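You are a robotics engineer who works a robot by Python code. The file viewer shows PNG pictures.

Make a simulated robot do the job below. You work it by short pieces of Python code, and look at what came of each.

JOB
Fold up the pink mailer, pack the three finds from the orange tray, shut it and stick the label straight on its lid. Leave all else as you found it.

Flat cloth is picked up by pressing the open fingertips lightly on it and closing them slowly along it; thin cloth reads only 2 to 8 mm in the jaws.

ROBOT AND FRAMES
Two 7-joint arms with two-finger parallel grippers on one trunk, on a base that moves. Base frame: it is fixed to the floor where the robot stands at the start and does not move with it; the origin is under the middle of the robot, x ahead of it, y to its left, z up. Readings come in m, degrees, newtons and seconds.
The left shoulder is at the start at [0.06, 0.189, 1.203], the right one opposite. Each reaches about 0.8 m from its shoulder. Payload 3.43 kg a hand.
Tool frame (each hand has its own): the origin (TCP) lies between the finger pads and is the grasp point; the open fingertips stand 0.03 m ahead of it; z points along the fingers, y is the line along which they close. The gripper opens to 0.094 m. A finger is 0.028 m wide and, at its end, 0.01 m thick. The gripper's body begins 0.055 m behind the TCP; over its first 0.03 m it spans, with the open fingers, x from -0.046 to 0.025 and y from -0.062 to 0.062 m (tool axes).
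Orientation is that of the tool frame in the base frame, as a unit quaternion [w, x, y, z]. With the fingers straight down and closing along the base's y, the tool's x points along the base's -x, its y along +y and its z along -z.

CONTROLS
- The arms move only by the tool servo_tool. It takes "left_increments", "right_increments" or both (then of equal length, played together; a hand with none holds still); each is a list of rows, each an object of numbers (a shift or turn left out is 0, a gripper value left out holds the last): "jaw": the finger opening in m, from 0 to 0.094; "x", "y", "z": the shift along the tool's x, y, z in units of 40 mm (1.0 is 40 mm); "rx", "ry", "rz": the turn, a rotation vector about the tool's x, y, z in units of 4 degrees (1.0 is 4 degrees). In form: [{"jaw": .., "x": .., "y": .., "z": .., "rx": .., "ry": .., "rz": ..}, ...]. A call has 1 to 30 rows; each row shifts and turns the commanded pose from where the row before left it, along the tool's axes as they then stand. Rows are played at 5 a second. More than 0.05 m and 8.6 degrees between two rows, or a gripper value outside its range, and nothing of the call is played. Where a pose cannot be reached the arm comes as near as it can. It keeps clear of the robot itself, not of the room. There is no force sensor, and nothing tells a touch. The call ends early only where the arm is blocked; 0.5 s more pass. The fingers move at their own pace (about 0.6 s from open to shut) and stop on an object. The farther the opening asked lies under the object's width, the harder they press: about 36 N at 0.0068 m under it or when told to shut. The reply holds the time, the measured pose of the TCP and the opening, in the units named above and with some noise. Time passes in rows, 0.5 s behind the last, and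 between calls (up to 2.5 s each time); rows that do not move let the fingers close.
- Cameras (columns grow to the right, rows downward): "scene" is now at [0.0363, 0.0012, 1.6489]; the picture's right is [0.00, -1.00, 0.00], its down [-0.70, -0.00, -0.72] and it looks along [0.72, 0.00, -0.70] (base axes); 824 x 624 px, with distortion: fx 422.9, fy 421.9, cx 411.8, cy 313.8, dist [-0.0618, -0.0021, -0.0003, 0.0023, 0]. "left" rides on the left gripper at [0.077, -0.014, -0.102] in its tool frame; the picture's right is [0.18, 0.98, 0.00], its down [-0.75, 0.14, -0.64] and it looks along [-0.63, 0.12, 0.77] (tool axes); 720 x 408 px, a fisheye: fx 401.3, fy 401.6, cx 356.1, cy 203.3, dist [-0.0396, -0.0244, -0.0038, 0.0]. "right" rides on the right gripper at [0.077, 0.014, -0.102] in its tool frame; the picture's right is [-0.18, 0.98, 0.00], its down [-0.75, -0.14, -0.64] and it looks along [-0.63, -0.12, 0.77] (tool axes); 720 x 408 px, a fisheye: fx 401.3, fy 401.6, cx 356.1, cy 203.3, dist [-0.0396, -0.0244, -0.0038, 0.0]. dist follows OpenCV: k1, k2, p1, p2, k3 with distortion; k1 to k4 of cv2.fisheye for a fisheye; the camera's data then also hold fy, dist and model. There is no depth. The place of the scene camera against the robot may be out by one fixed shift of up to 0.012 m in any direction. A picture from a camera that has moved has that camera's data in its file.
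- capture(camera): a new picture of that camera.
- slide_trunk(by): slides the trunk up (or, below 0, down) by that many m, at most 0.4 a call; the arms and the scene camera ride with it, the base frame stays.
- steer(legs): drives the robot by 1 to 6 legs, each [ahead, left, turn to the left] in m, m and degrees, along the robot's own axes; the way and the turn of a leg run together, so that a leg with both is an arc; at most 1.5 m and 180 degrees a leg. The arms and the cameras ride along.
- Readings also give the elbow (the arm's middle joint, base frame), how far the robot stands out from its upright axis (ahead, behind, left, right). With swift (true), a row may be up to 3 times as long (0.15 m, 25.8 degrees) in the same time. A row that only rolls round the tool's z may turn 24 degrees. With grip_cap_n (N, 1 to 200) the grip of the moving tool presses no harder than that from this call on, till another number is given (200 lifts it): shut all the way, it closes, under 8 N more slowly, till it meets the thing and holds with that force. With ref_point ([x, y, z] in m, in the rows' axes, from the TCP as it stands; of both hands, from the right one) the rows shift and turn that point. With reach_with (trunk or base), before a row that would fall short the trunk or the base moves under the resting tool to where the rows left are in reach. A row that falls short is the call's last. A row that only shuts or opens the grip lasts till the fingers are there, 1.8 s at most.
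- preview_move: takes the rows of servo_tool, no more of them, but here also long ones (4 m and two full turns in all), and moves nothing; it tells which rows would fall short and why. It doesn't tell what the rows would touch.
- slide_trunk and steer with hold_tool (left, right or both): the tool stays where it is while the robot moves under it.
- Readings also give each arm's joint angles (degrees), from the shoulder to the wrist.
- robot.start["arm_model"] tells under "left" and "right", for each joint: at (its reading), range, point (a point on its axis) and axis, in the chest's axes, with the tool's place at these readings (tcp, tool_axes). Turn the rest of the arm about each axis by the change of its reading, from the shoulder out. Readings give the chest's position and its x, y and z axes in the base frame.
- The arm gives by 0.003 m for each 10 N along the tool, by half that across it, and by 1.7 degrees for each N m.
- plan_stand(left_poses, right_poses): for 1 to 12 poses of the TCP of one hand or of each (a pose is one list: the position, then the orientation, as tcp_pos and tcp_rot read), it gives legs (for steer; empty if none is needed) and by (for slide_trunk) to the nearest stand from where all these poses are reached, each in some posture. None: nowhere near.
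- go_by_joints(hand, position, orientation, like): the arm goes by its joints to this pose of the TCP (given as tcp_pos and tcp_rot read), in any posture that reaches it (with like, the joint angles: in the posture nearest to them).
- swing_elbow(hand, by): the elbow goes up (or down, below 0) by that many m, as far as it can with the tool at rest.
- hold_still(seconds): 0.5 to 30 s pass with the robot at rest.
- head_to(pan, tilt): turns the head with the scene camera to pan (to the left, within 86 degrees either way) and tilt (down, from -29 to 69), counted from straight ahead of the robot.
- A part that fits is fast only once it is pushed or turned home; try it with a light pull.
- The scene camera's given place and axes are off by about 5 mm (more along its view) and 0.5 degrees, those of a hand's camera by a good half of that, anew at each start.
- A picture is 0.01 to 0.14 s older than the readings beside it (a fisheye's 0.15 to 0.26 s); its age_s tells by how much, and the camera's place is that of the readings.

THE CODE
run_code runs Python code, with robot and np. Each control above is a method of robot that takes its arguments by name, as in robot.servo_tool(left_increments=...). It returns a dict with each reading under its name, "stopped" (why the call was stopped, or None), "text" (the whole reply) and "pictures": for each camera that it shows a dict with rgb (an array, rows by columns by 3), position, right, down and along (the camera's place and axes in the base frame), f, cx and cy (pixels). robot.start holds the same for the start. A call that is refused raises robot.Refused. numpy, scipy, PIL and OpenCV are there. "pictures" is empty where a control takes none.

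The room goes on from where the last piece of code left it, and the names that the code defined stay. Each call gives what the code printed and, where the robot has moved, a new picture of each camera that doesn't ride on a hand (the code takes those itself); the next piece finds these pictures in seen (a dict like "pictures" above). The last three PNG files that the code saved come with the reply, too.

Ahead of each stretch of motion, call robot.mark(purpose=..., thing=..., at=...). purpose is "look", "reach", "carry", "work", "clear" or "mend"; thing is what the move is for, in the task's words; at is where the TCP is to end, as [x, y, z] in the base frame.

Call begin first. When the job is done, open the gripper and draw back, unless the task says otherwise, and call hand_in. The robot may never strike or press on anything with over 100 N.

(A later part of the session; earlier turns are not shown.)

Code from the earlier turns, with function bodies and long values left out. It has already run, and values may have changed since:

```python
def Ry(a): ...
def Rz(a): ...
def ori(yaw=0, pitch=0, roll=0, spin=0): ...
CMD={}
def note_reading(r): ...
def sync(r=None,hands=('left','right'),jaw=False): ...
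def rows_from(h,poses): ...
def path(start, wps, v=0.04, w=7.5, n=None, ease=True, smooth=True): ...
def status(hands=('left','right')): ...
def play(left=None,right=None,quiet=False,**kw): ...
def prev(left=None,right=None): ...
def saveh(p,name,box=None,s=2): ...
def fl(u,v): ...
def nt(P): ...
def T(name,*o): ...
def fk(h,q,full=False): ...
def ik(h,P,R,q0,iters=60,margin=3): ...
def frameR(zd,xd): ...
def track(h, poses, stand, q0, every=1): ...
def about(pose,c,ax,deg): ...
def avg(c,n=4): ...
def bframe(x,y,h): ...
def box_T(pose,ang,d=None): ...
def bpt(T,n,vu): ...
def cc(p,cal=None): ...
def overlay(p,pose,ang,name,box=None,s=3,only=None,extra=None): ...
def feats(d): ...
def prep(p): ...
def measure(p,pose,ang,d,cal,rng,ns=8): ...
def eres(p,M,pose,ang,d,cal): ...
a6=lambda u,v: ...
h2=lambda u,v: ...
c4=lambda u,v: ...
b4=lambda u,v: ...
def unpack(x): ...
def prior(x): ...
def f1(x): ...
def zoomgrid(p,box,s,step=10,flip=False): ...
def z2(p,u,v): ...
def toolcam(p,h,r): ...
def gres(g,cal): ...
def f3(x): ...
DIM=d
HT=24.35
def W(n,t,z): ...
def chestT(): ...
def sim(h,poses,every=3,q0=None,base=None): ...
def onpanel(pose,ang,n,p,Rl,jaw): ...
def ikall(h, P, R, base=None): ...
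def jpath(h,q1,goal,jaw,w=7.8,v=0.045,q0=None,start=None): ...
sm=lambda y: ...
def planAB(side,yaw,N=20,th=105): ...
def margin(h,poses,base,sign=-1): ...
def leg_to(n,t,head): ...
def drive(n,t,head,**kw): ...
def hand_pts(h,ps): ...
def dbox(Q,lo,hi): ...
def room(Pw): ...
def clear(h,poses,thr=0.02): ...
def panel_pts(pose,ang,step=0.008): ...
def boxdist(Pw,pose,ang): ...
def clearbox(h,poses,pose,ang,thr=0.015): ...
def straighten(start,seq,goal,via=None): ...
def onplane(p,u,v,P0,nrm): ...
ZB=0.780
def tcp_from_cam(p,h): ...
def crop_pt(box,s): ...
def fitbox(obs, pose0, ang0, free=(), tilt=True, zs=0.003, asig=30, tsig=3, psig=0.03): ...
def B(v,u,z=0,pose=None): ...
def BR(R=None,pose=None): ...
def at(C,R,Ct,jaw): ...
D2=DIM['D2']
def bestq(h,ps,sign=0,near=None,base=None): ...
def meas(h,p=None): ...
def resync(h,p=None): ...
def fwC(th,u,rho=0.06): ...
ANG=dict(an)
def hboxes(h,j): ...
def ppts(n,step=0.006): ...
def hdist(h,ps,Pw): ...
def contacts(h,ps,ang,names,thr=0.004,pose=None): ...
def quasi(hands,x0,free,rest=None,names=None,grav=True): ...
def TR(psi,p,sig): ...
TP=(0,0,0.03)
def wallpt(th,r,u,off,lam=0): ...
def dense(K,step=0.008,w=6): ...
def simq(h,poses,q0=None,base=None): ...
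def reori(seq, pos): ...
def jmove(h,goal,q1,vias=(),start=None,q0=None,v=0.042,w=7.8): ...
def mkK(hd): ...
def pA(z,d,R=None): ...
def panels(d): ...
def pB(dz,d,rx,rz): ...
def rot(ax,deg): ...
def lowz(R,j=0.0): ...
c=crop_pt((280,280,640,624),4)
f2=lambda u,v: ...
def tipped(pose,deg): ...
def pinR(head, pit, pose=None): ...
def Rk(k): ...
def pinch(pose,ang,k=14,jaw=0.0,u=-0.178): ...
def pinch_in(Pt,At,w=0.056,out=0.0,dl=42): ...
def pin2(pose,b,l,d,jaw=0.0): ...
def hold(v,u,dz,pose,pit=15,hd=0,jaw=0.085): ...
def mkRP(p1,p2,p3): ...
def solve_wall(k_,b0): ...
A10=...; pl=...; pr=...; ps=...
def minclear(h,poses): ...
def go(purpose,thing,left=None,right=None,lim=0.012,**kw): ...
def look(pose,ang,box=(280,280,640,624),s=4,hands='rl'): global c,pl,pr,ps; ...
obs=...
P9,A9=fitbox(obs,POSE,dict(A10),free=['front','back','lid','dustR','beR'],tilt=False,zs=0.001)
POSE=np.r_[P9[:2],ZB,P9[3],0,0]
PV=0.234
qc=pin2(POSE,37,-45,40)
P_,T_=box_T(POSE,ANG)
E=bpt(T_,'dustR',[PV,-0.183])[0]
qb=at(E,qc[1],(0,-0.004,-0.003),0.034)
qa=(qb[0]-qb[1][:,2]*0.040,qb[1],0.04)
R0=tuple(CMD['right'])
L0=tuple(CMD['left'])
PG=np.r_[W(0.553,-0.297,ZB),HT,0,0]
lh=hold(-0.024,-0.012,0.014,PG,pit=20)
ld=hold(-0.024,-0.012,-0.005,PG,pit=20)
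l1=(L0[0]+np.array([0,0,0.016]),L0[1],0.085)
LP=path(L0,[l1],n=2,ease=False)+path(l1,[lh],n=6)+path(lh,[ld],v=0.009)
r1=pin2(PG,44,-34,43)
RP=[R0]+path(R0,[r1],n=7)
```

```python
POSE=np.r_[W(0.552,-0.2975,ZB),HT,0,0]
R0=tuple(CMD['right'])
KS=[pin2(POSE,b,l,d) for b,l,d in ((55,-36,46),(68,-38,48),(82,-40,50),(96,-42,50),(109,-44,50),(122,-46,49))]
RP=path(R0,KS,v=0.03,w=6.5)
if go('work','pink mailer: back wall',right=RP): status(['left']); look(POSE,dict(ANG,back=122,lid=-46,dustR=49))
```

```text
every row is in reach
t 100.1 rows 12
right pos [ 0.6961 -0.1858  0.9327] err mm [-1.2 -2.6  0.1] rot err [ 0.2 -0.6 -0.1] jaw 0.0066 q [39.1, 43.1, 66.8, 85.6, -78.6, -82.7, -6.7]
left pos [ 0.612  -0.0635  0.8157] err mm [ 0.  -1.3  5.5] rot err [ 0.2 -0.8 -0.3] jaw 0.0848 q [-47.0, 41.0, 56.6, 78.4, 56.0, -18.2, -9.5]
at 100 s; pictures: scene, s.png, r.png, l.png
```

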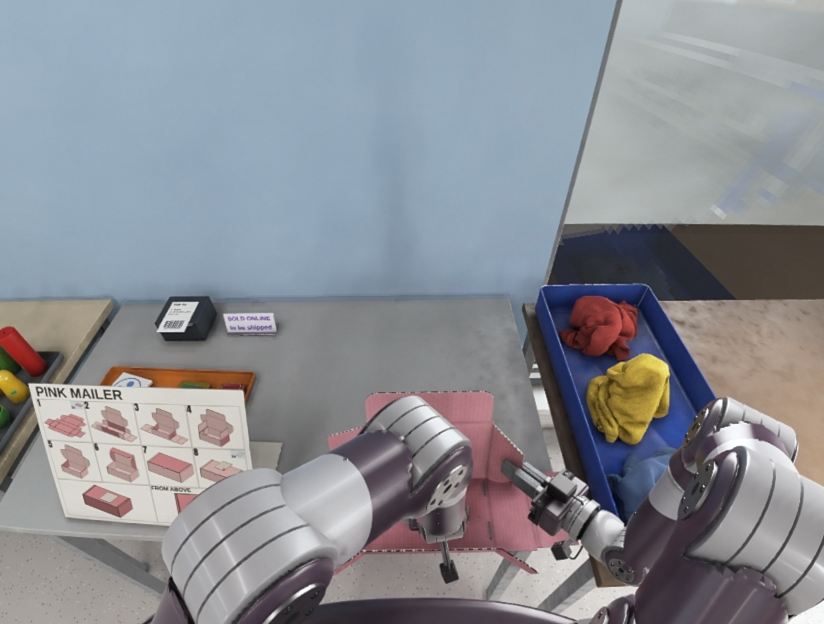

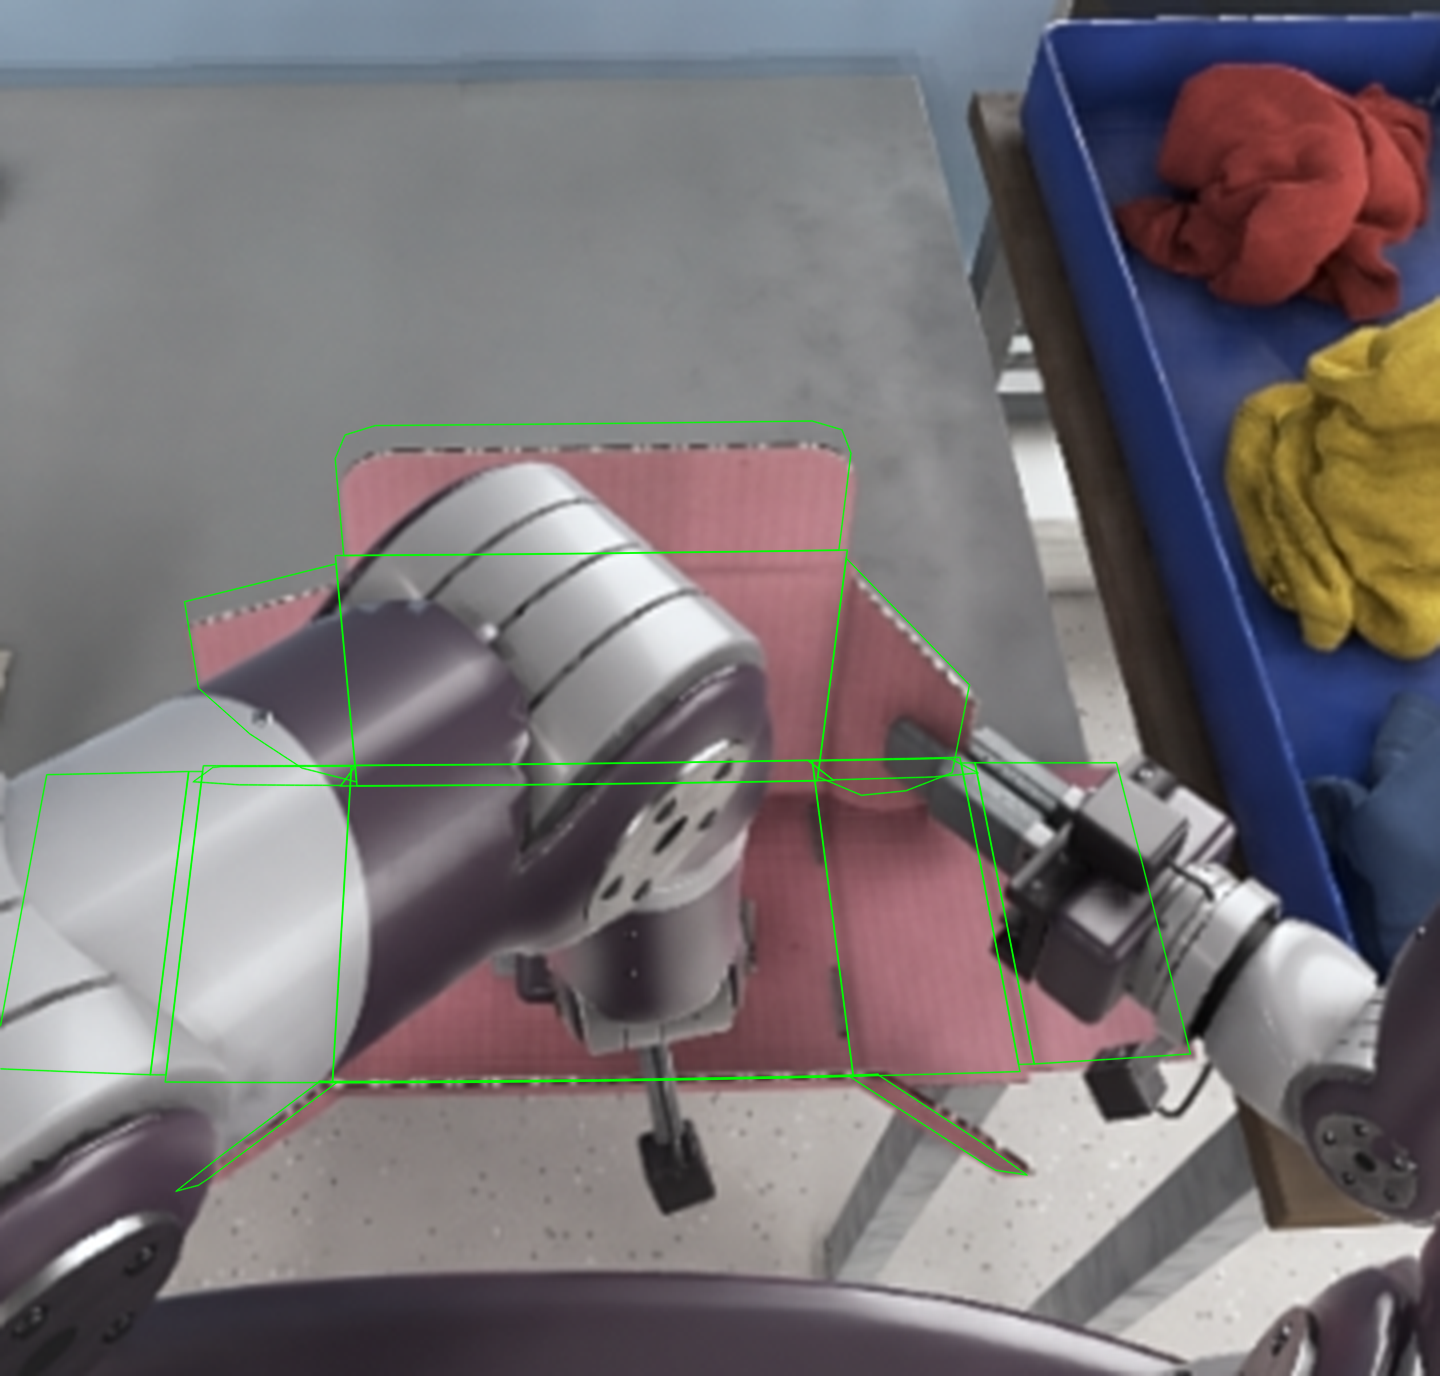

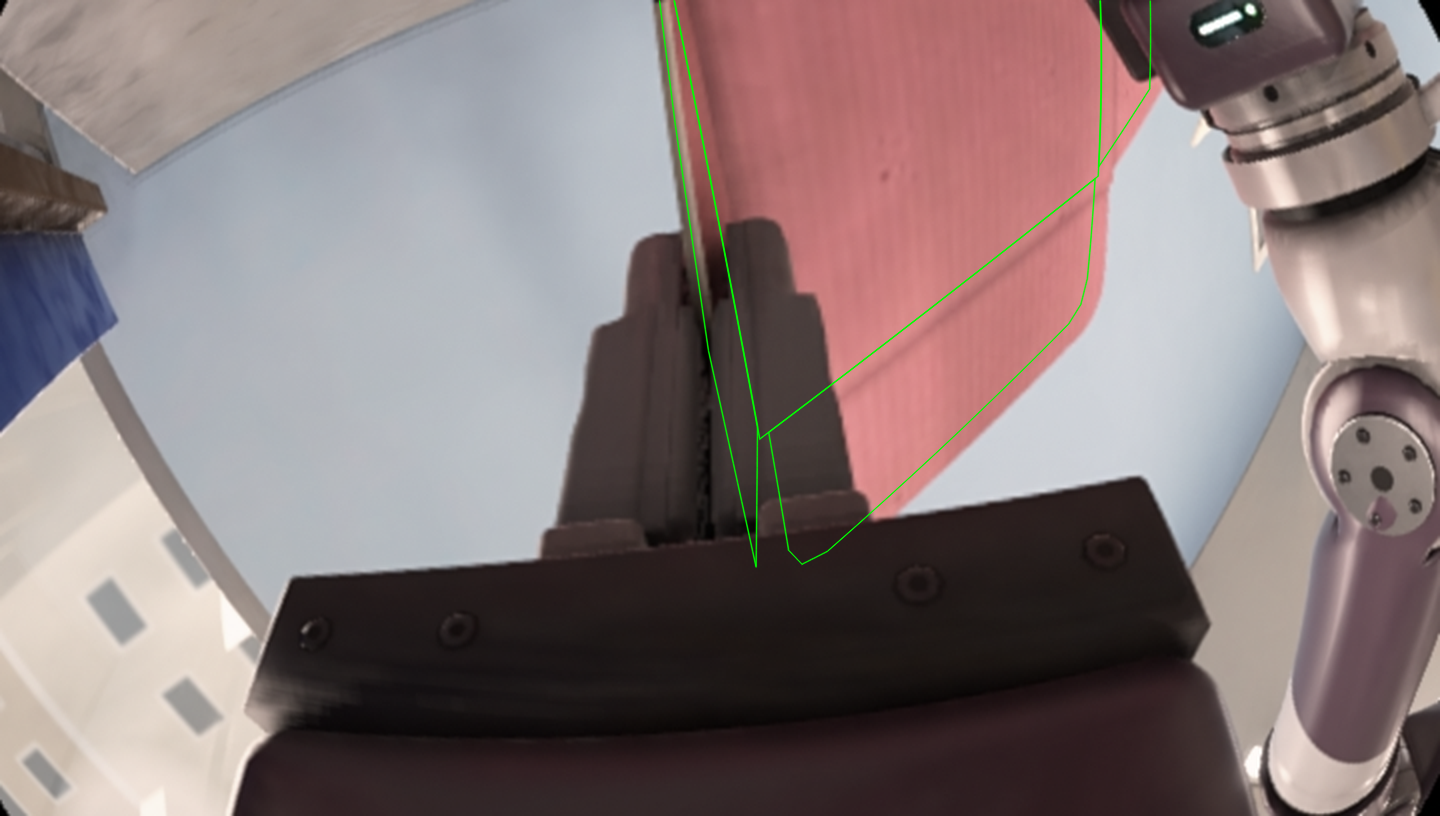

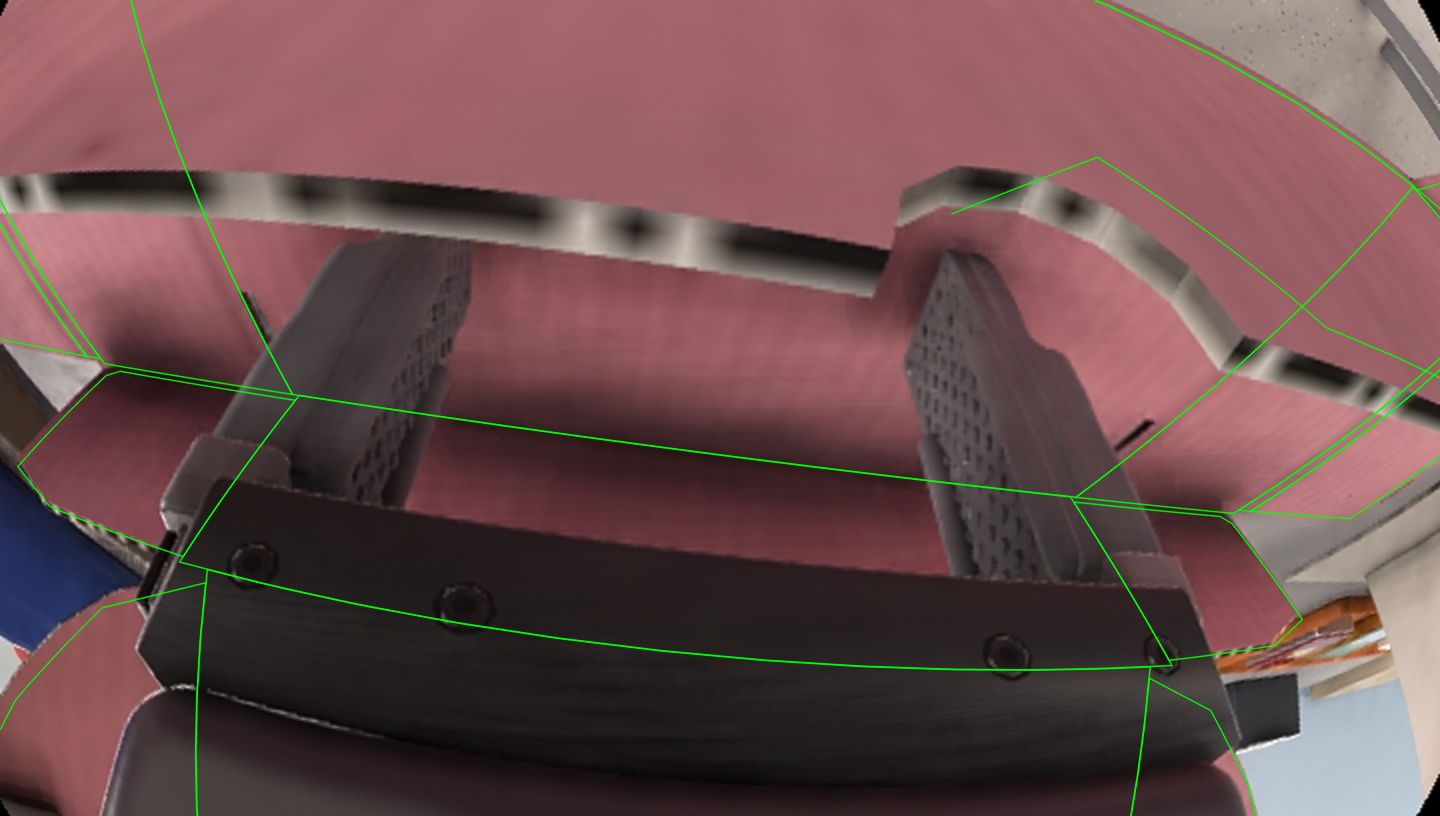

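```python
R0=tuple(CMD['right'])
KS=[pin2(POSE,b,l,d) for b,l,d in ((131,-49,48),(140,-53,47),(148,-57,46))]
RP=path(R0,KS,v=0.012,w=5)
if go('work','pink mailer: back wall',right=RP): status(['left']); look(POSE,dict(ANG,back=149,lid=-56,dustR=46))
```

```text
every row is in reach
t 101.7 rows 6
right pos [ 0.6581 -0.2064  0.9008] err mm [-0.4 -2.8  3.8] rot err [ 0.6 -1.7 -0.4] jaw 0.0068 q [49.4, 60.3, 68.7, 69.7, -93.7, -90.7, -20.7]
left pos [ 0.612  -0.0635  0.8157] err mm [ 0.  -1.3  5.5] rot err [ 0.3 -0.8 -0.3] jaw 0.0848 q [-47.1, 41.1, 56.5, 78.3, 56.1, -18.3, -9.5]
at 102 s; pictures: scene, s.png, r.png, l.png
```

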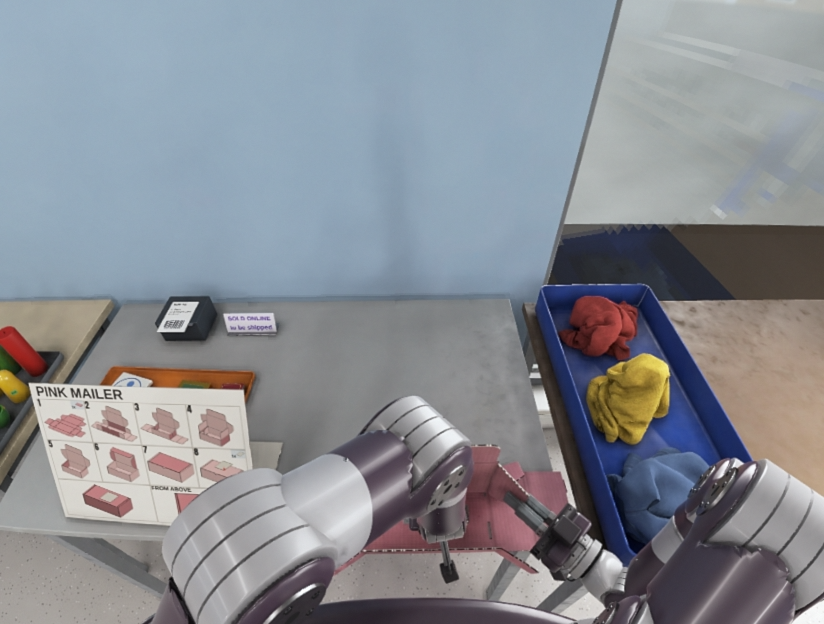

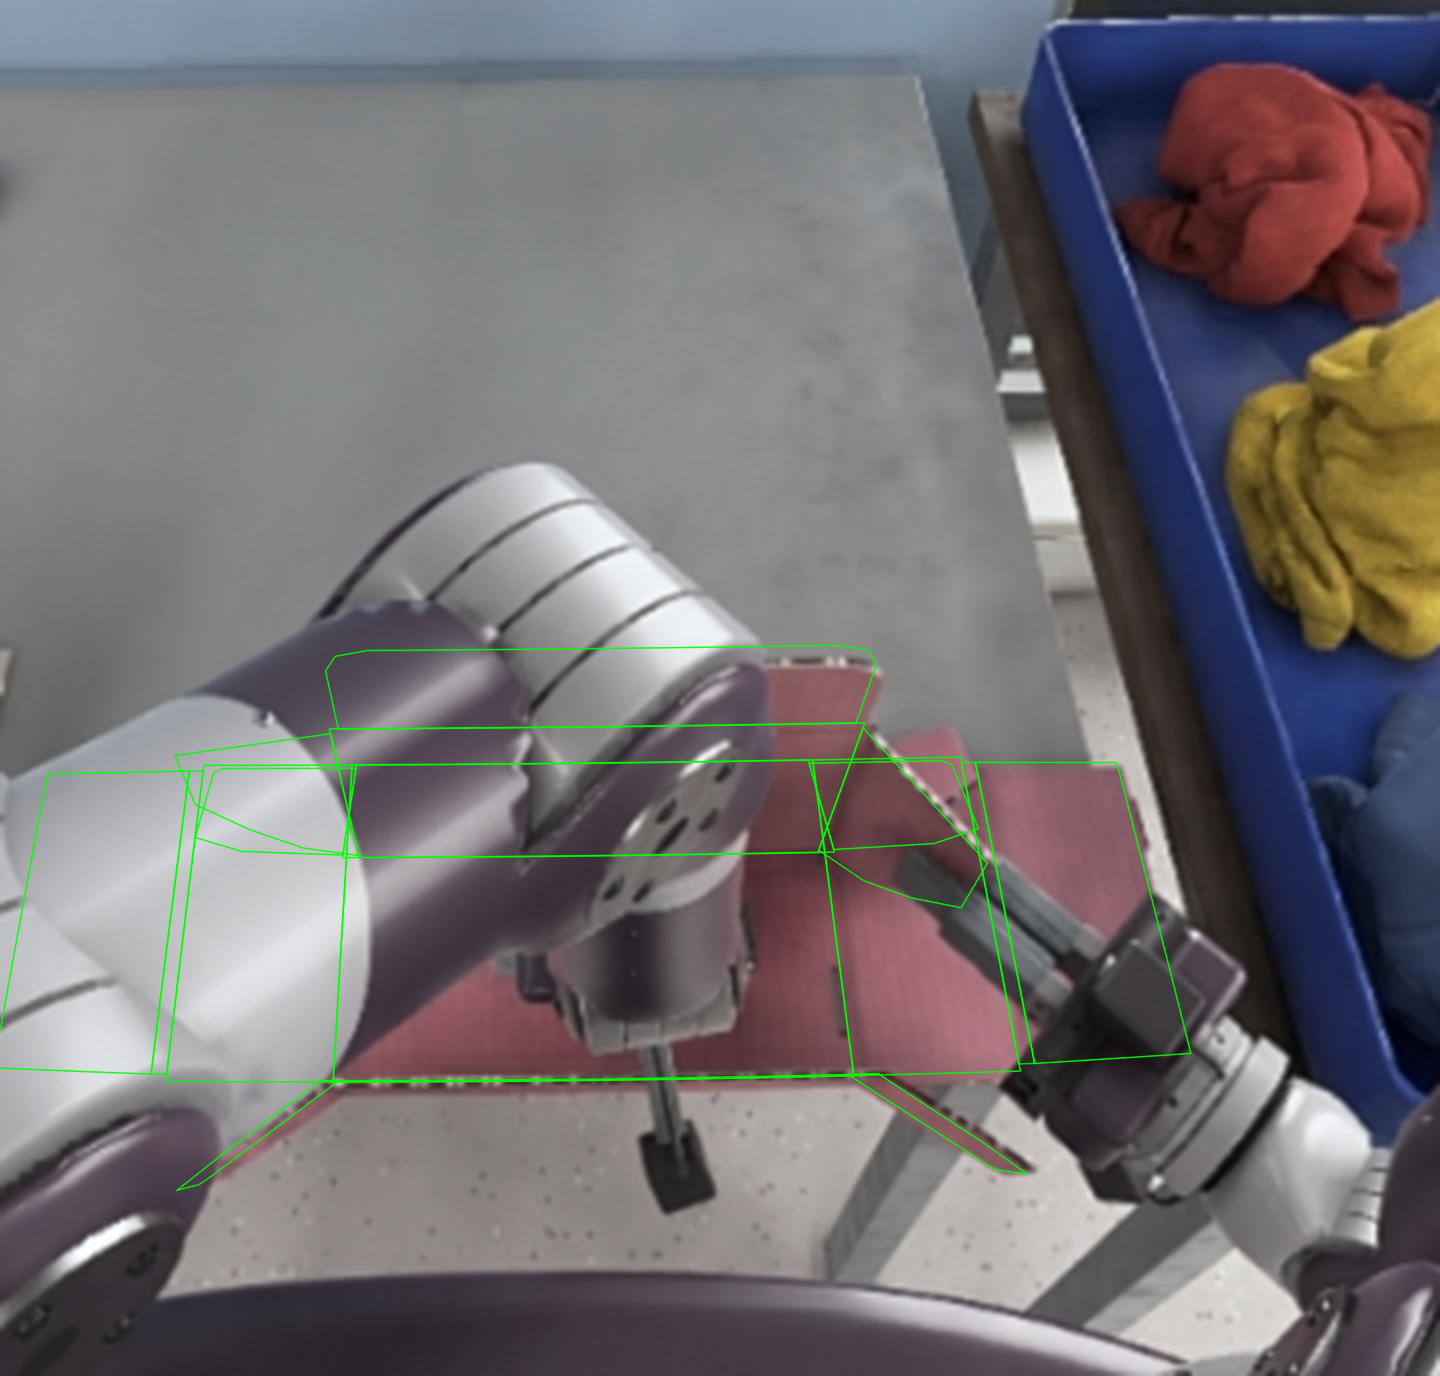

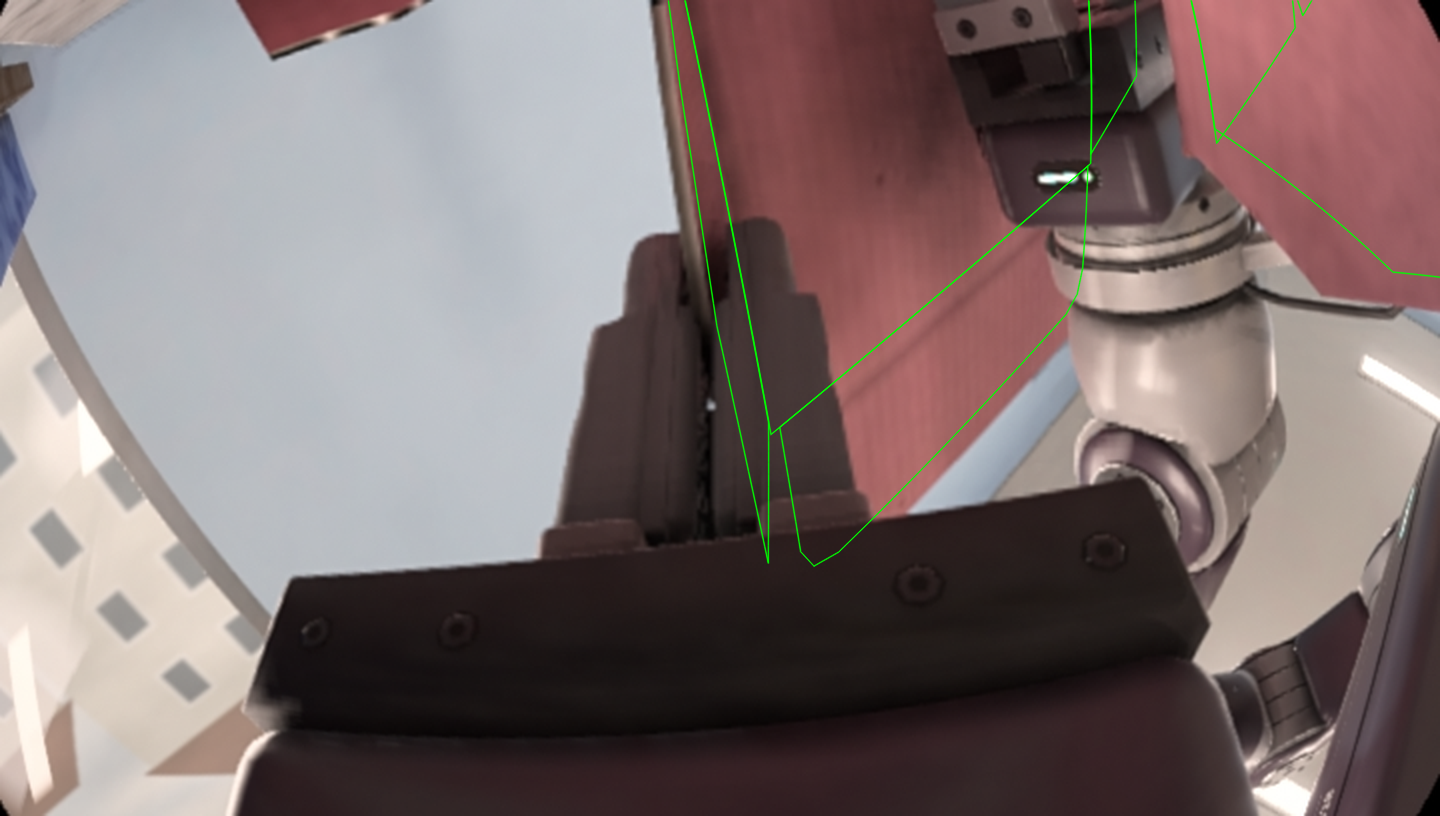

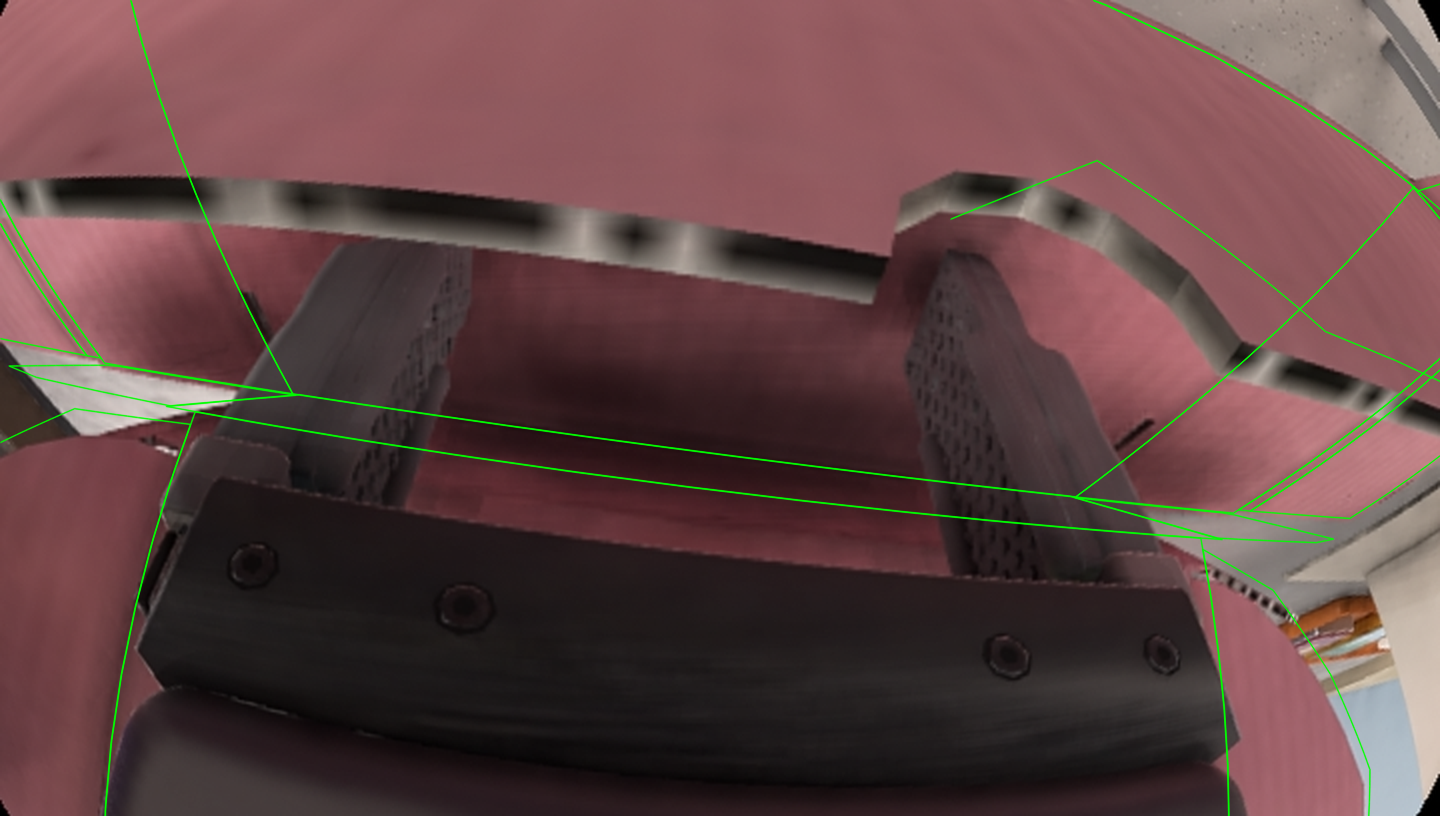

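```python
R0=tuple(CMD['right']); L0=tuple(CMD['left'])
KS=[pin2(POSE,b,l,d) for b,l,d in ((135,-52,47),(120,-48,48),(104,-46,47),(88,-45,44),(74,-45,41))]
RP=path(R0,KS,v=0.035,w=7.5); n1=len(RP)
PG=np.r_[W(0.538,-0.297,ZB),HT,0,0]
lh=hold(-0.008,0.062,0.016,PG,pit=14,hd=-18,jaw=0.062); ld=hold(-0.008,0.062,-0.005,PG,pit=14,hd=-18,jaw=0.062)
l1=(L0[0]+np.array([0,0,0.018]),L0[1],0.082)
LP=[L0]*(n1-1)+path(L0,[l1,lh],v=0.03)+path(lh,[ld],v=0.012)
r1=pin2(PG,74,-45,38)
RP+=[RP[-1]]+path(RP[-1],[r1],n=3,ease=False)
RP+=[r1]*(len(LP)-len(RP)-1)+[(r1[0],r1[1],0.016)]
print(len(LP),len(RP),contacts('left',ld,dict(ANG,front=80,back=72),['front','back','feL'],0.025,pose=PG))
if go('work','pink mailer: back wall',left=LP,right=RP): look(PG,dict(ANG,back=72,lid=-47,dustR=36,front=78))
```

```text
17 17 {'front:cam': 22.2}
every row is in reach
t 106.0 rows 17
left pos [0.5853 0.0046 0.8149] err mm [-0.7 -0.5  5.2] rot err [ 0.1 -0.1 -0.1] jaw 0.0627 q [-30.2, 27.2, 76.4, 71.2, 19.0, -9.0, -6.9]
right pos [ 0.8158 -0.1387  0.9283] err mm [0.  0.1 0.2] rot err [ 0.2 -0.1  0.2] jaw 0.0158 q [23.4, 54.5, 30.1, 76.1, -104.5, -60.5, 77.0]
at 106 s; pictures: scene, s.png, r.png, l.png
```

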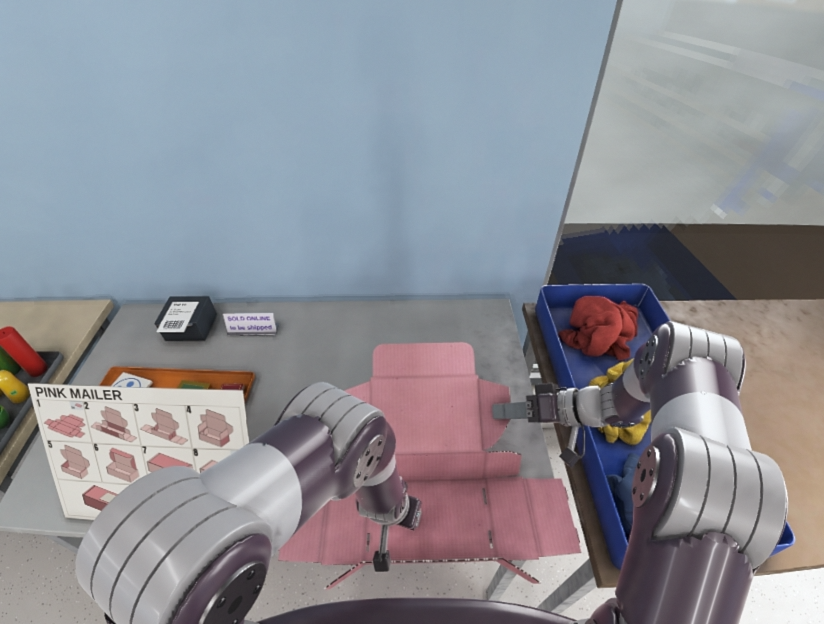

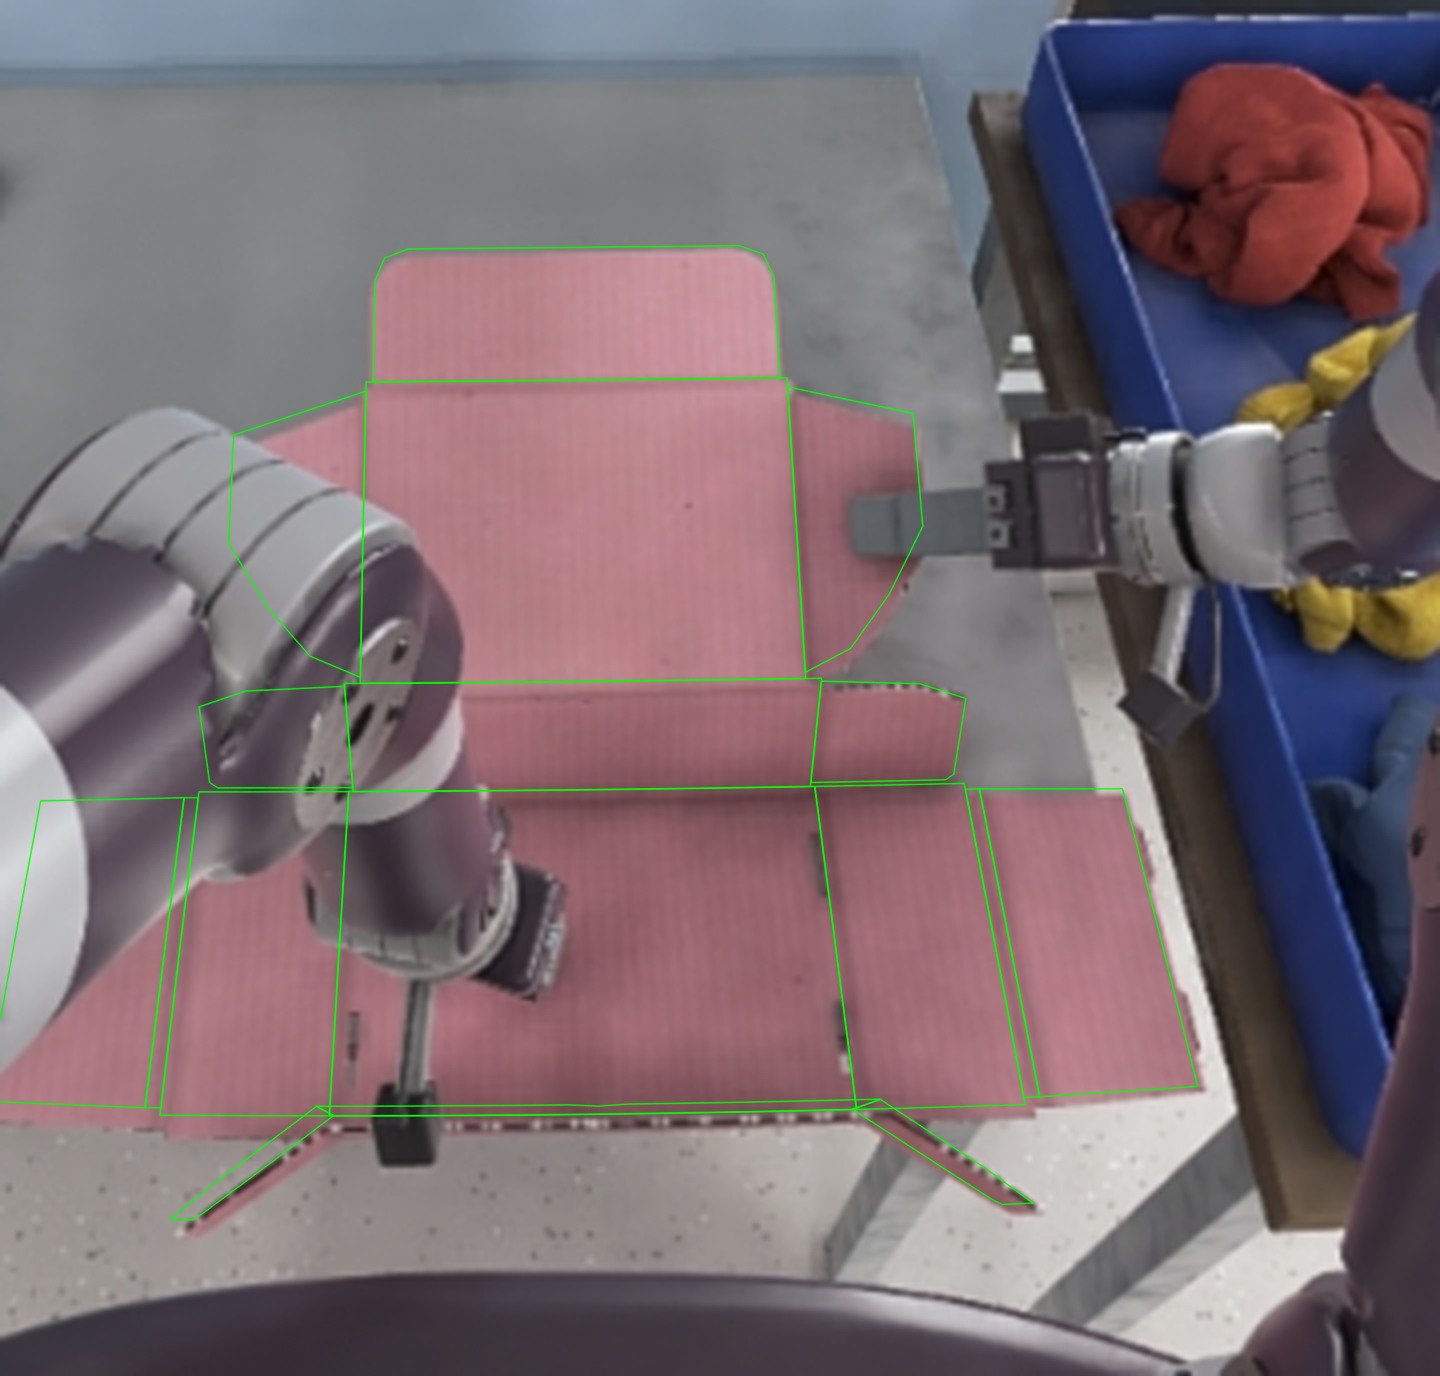

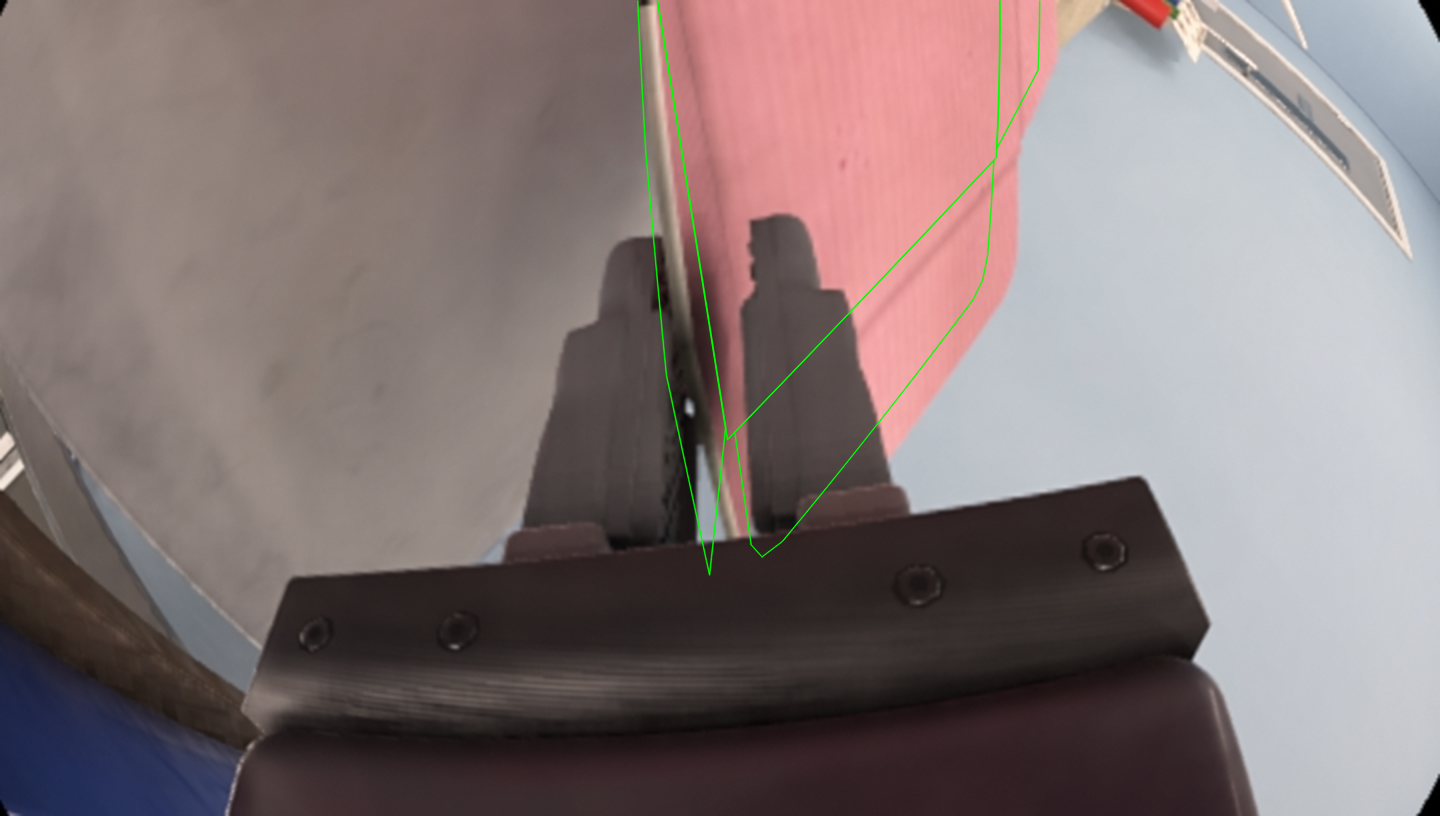

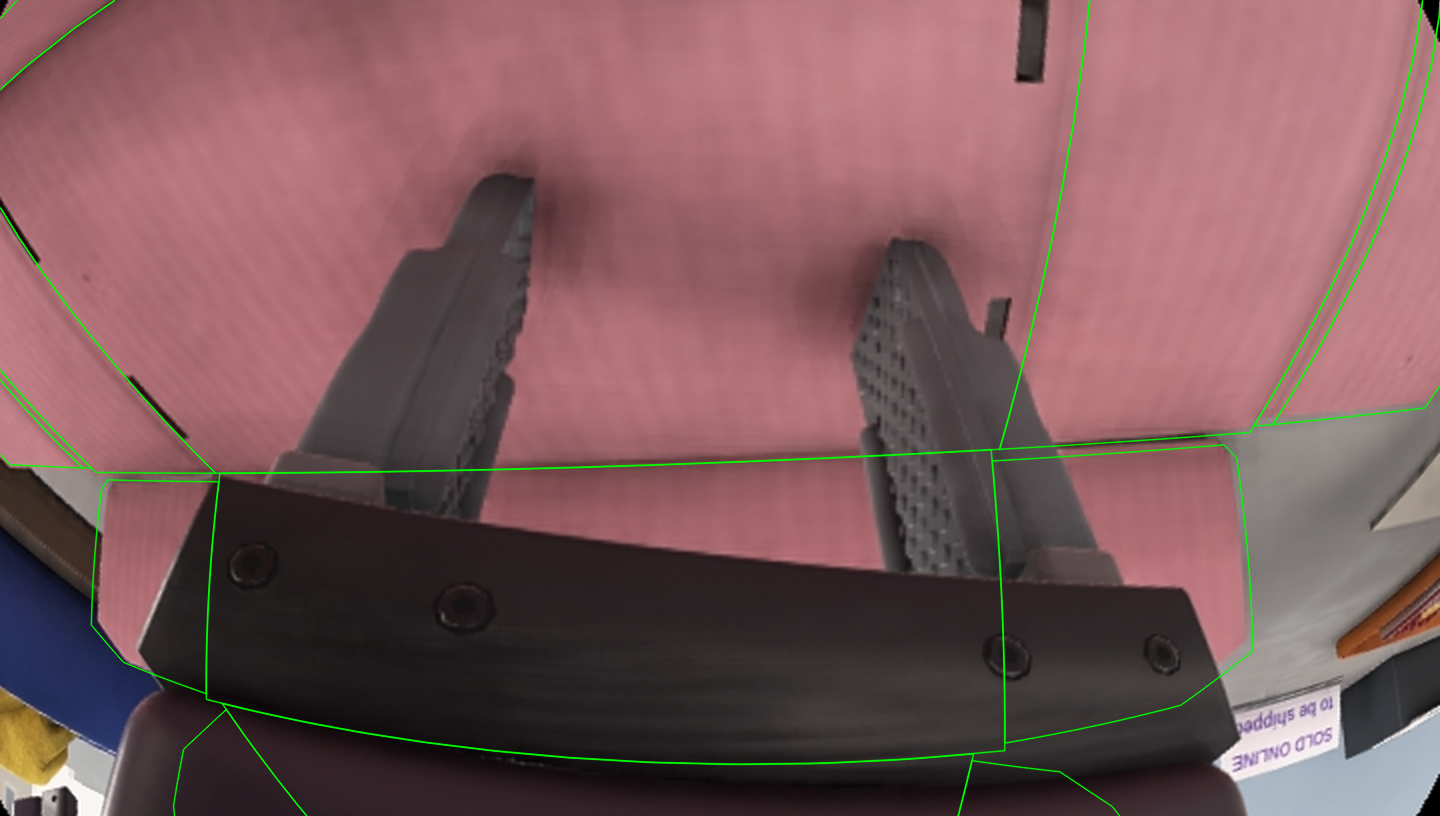

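```python
POSE=np.r_[W(0.5355,-0.297,ZB),HT+0.5,0,0]; ANG.update(back=71,lid=-48,dustR=29,front=78,beR=-3,beL=-3)
def pushpose(h,panel,flat,ang,R,jaw=0.0,gap=0.0,Ct=TP,pose=None):
    pose=POSE if pose is None else pose
    P_,T_=box_T(pose,ang); X=bpt(T_,panel,flat)[0]; N=-T_[panel][0][:,2]; Pw=bpt(T_,panel,ppts(panel))
    for off in np.arange(0.05,0.0,-0.0005):
        p_=at(X+N*off,R,Ct,jaw)
        if hdist(h,p_,Pw).min()<0.0012+gap: break
    return p_
def earflat(name,a,hh):
    s=1 if name[-1]=='L' else -1; g=1 if name[0]=='b' else -1
    return [g*(D2+hh),s*(DIM['EW2']+a)]
R0=tuple(CMD['right'])
EK=[]
for e,wl,a,R_,gap in ((-3,70,0.062,TR(98,40,0),0.010),(20,73,0.058,TR(98,38,0),0),(50,75,0.055,TR(95,35,0),0),(80,72,0.052,TR(92,32,0),0),(110,67,0.050,TR(88,30,0),0),(138,60,0.048,TR(85,30,0),0)):
    a_=dict(ANG,beR=e,back=wl); p_=pushpose('right','beR',earflat('beR',a,0.044),a_,R_,gap=gap); EK.append(p_)
    print(e,np.round(BR().T@(p_[0]+p_[1]@np.array(TP)-POSE[:3]),3),contacts('right',p_,a_,['beR','back','dustR','lid','outR','floor','feR','front'],0.015))
z_=R0[1][:,2]
o1=(R0[0]-z_*0.036-BR()[:,0]*0.012,R0[1],0.014)
o2=at(B(0.118,-0.218,0.10),TR(92,44,0),TP,0.0)
o3=at(B(0.121,-0.205,0.052),TR(98,41,0),TP,0.0)
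RP1=path(R0,[o1,o2,o3,EK[0]],v=0.03)
for p_ in RP1: print(np.round(BR().T@(p_[0]+p_[1]@np.array(TP)-POSE[:3]),3),contacts('right',p_,ANG,['beR','back','dustR','lid','outR'],0.012))
RP2=path(EK[0],EK[1:],v=0.02)
clear('right',RP1+RP2,0.035); Q,w_=simq('right',RP1+RP2); print(w_,np.round(Q[::3]))
```

```text
-3 [ 0.128 -0.181  0.029] {'beR:tip': 11.7, 'beR:shank': 11.1}
20 [ 0.089 -0.181  0.043] {'beR:tip': 1.1, 'beR:shank': 1.6}
50 [ 0.06  -0.168  0.051] {'beR:tip': 1.0, 'beR:shank': 4.8}
80 [ 0.046 -0.141  0.057] {'beR:tip': 1.0, 'beR:shank': 7.3}
110 [ 0.05  -0.113  0.06 ] {'beR:tip': 1.1, 'beR:shank': 7.8}
138 [ 0.067 -0.093  0.058] {'beR:tip': 1.1, 'beR:shank': 12.1}
[ 0.148 -0.155  0.142] {'dustR:tip2': 1.8}
[ 0.135 -0.173  0.151] {}
[ 0.128 -0.187  0.146] {}
[ 0.124 -0.2    0.136] {}
[ 0.121 -0.211  0.123] {}
[ 0.119 -0.217  0.107] {}
[ 0.118 -0.217  0.088] {}
[ 0.12  -0.208  0.058] {'beR:tip': 9.5}
[ 0.125 -0.192  0.037] {'beR:tip': 9.3, 'beR:shank': 11.3}
[ 0.128 -0.181  0.029] {}
clear right {('table', 'finger'): (0.0263, 9), ('bin', 'body'): (0.0171, 8)}
0.09477524933163156 [[  25.   52.   30.   78. -106.  -61.   77.]
 [  29.   54.   25.   77. -123.  -60.   97.]
 [  27.   66.   17.   67. -139.  -63.  123.]
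 [  21.   76.   16.   60. -139.  -58.  127.]
 [  22.   64.   23.   73. -136.  -50.  120.]
 [  18.   50.   33.   87. -124.  -37.  108.]
 [   9.   45.   39.   88. -109.  -32.  102.]]
at 106 s; pictures: none, as the robot has not moved
```

```python
RP=path(R0,[o1,o2,o3]+EK,v=0.028)
if go('work','pink mailer: right back ear',right=RP): status(['left']); look(POSE,dict(ANG,back=60,beR=138))
```

```text
every row is in reach
STOPPED stopped in row 12 (left hand): the arm was blocked; the commanded pose is now the measured one
clock: 108.7
left_tcp_pos: [0.584, 0.006, 0.8154]
left_tcp_rot: [0.114, -0.054, 0.992, 0.005]
left_opening: 0.0625
left_joint angles: [-29.7, 26.5, 76.4, 71.8, 18.4, -8.0, -6.9]
left_elbow: [0.4772, 0.0065, 1.2821]
right_tcp_pos: [0.8153, -0.1839, 0.8411]
right_tcp_rot: [-0.11, -0.203, 0.922, 0.311]
right_opening: 0.0
right_joint angles: [21.3, 72.0, 16.7, 63.8, -139.0, -56.2, 125.8]
right_elbow: [0.7244, -0.3026, 1.2292]
right joints allow a turn about the tool's z of: [40.0, -300.0]
trunk travel left (down, up): [-0.783, 0.207]
robot x, y, heading: [0.2854, -0.1685, 24.2]
stands out: [0.549, 0.263, 0.276, 0.421]
chest position: [0.2863, -0.1689, 1.2092]
chest axes: [[0.9122, 0.4097, -0.0027], [-0.4097, 0.9122, 0.0016], [0.0031, -0.0004, 1.0]]
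head pan, tilt: [0.2, 44.1]
stopped in row 12 (left hand): the arm was blocked; the commanded pose is now the measured one
t 108.7 rows 16
right pos [ 0.8153 -0.1839  0.8411] err mm [100.4 -63.8 -23.1] rot err [4.7 9.8 2. ] jaw 0.0 q [21.3, 72.0, 16.7, 63.8, -139.0, -56.2, 125.8]
left pos [0.584  0.006  0.8154] err mm [-2.   0.9  5.7] rot err [-0.2  0.9 -0.1] jaw 0.0625 q [-29.7, 26.5, 76.4, 71.8, 18.4, -8.0, -6.9]
at 109 s; pictures: scene, s.png, r.png, l.png
```

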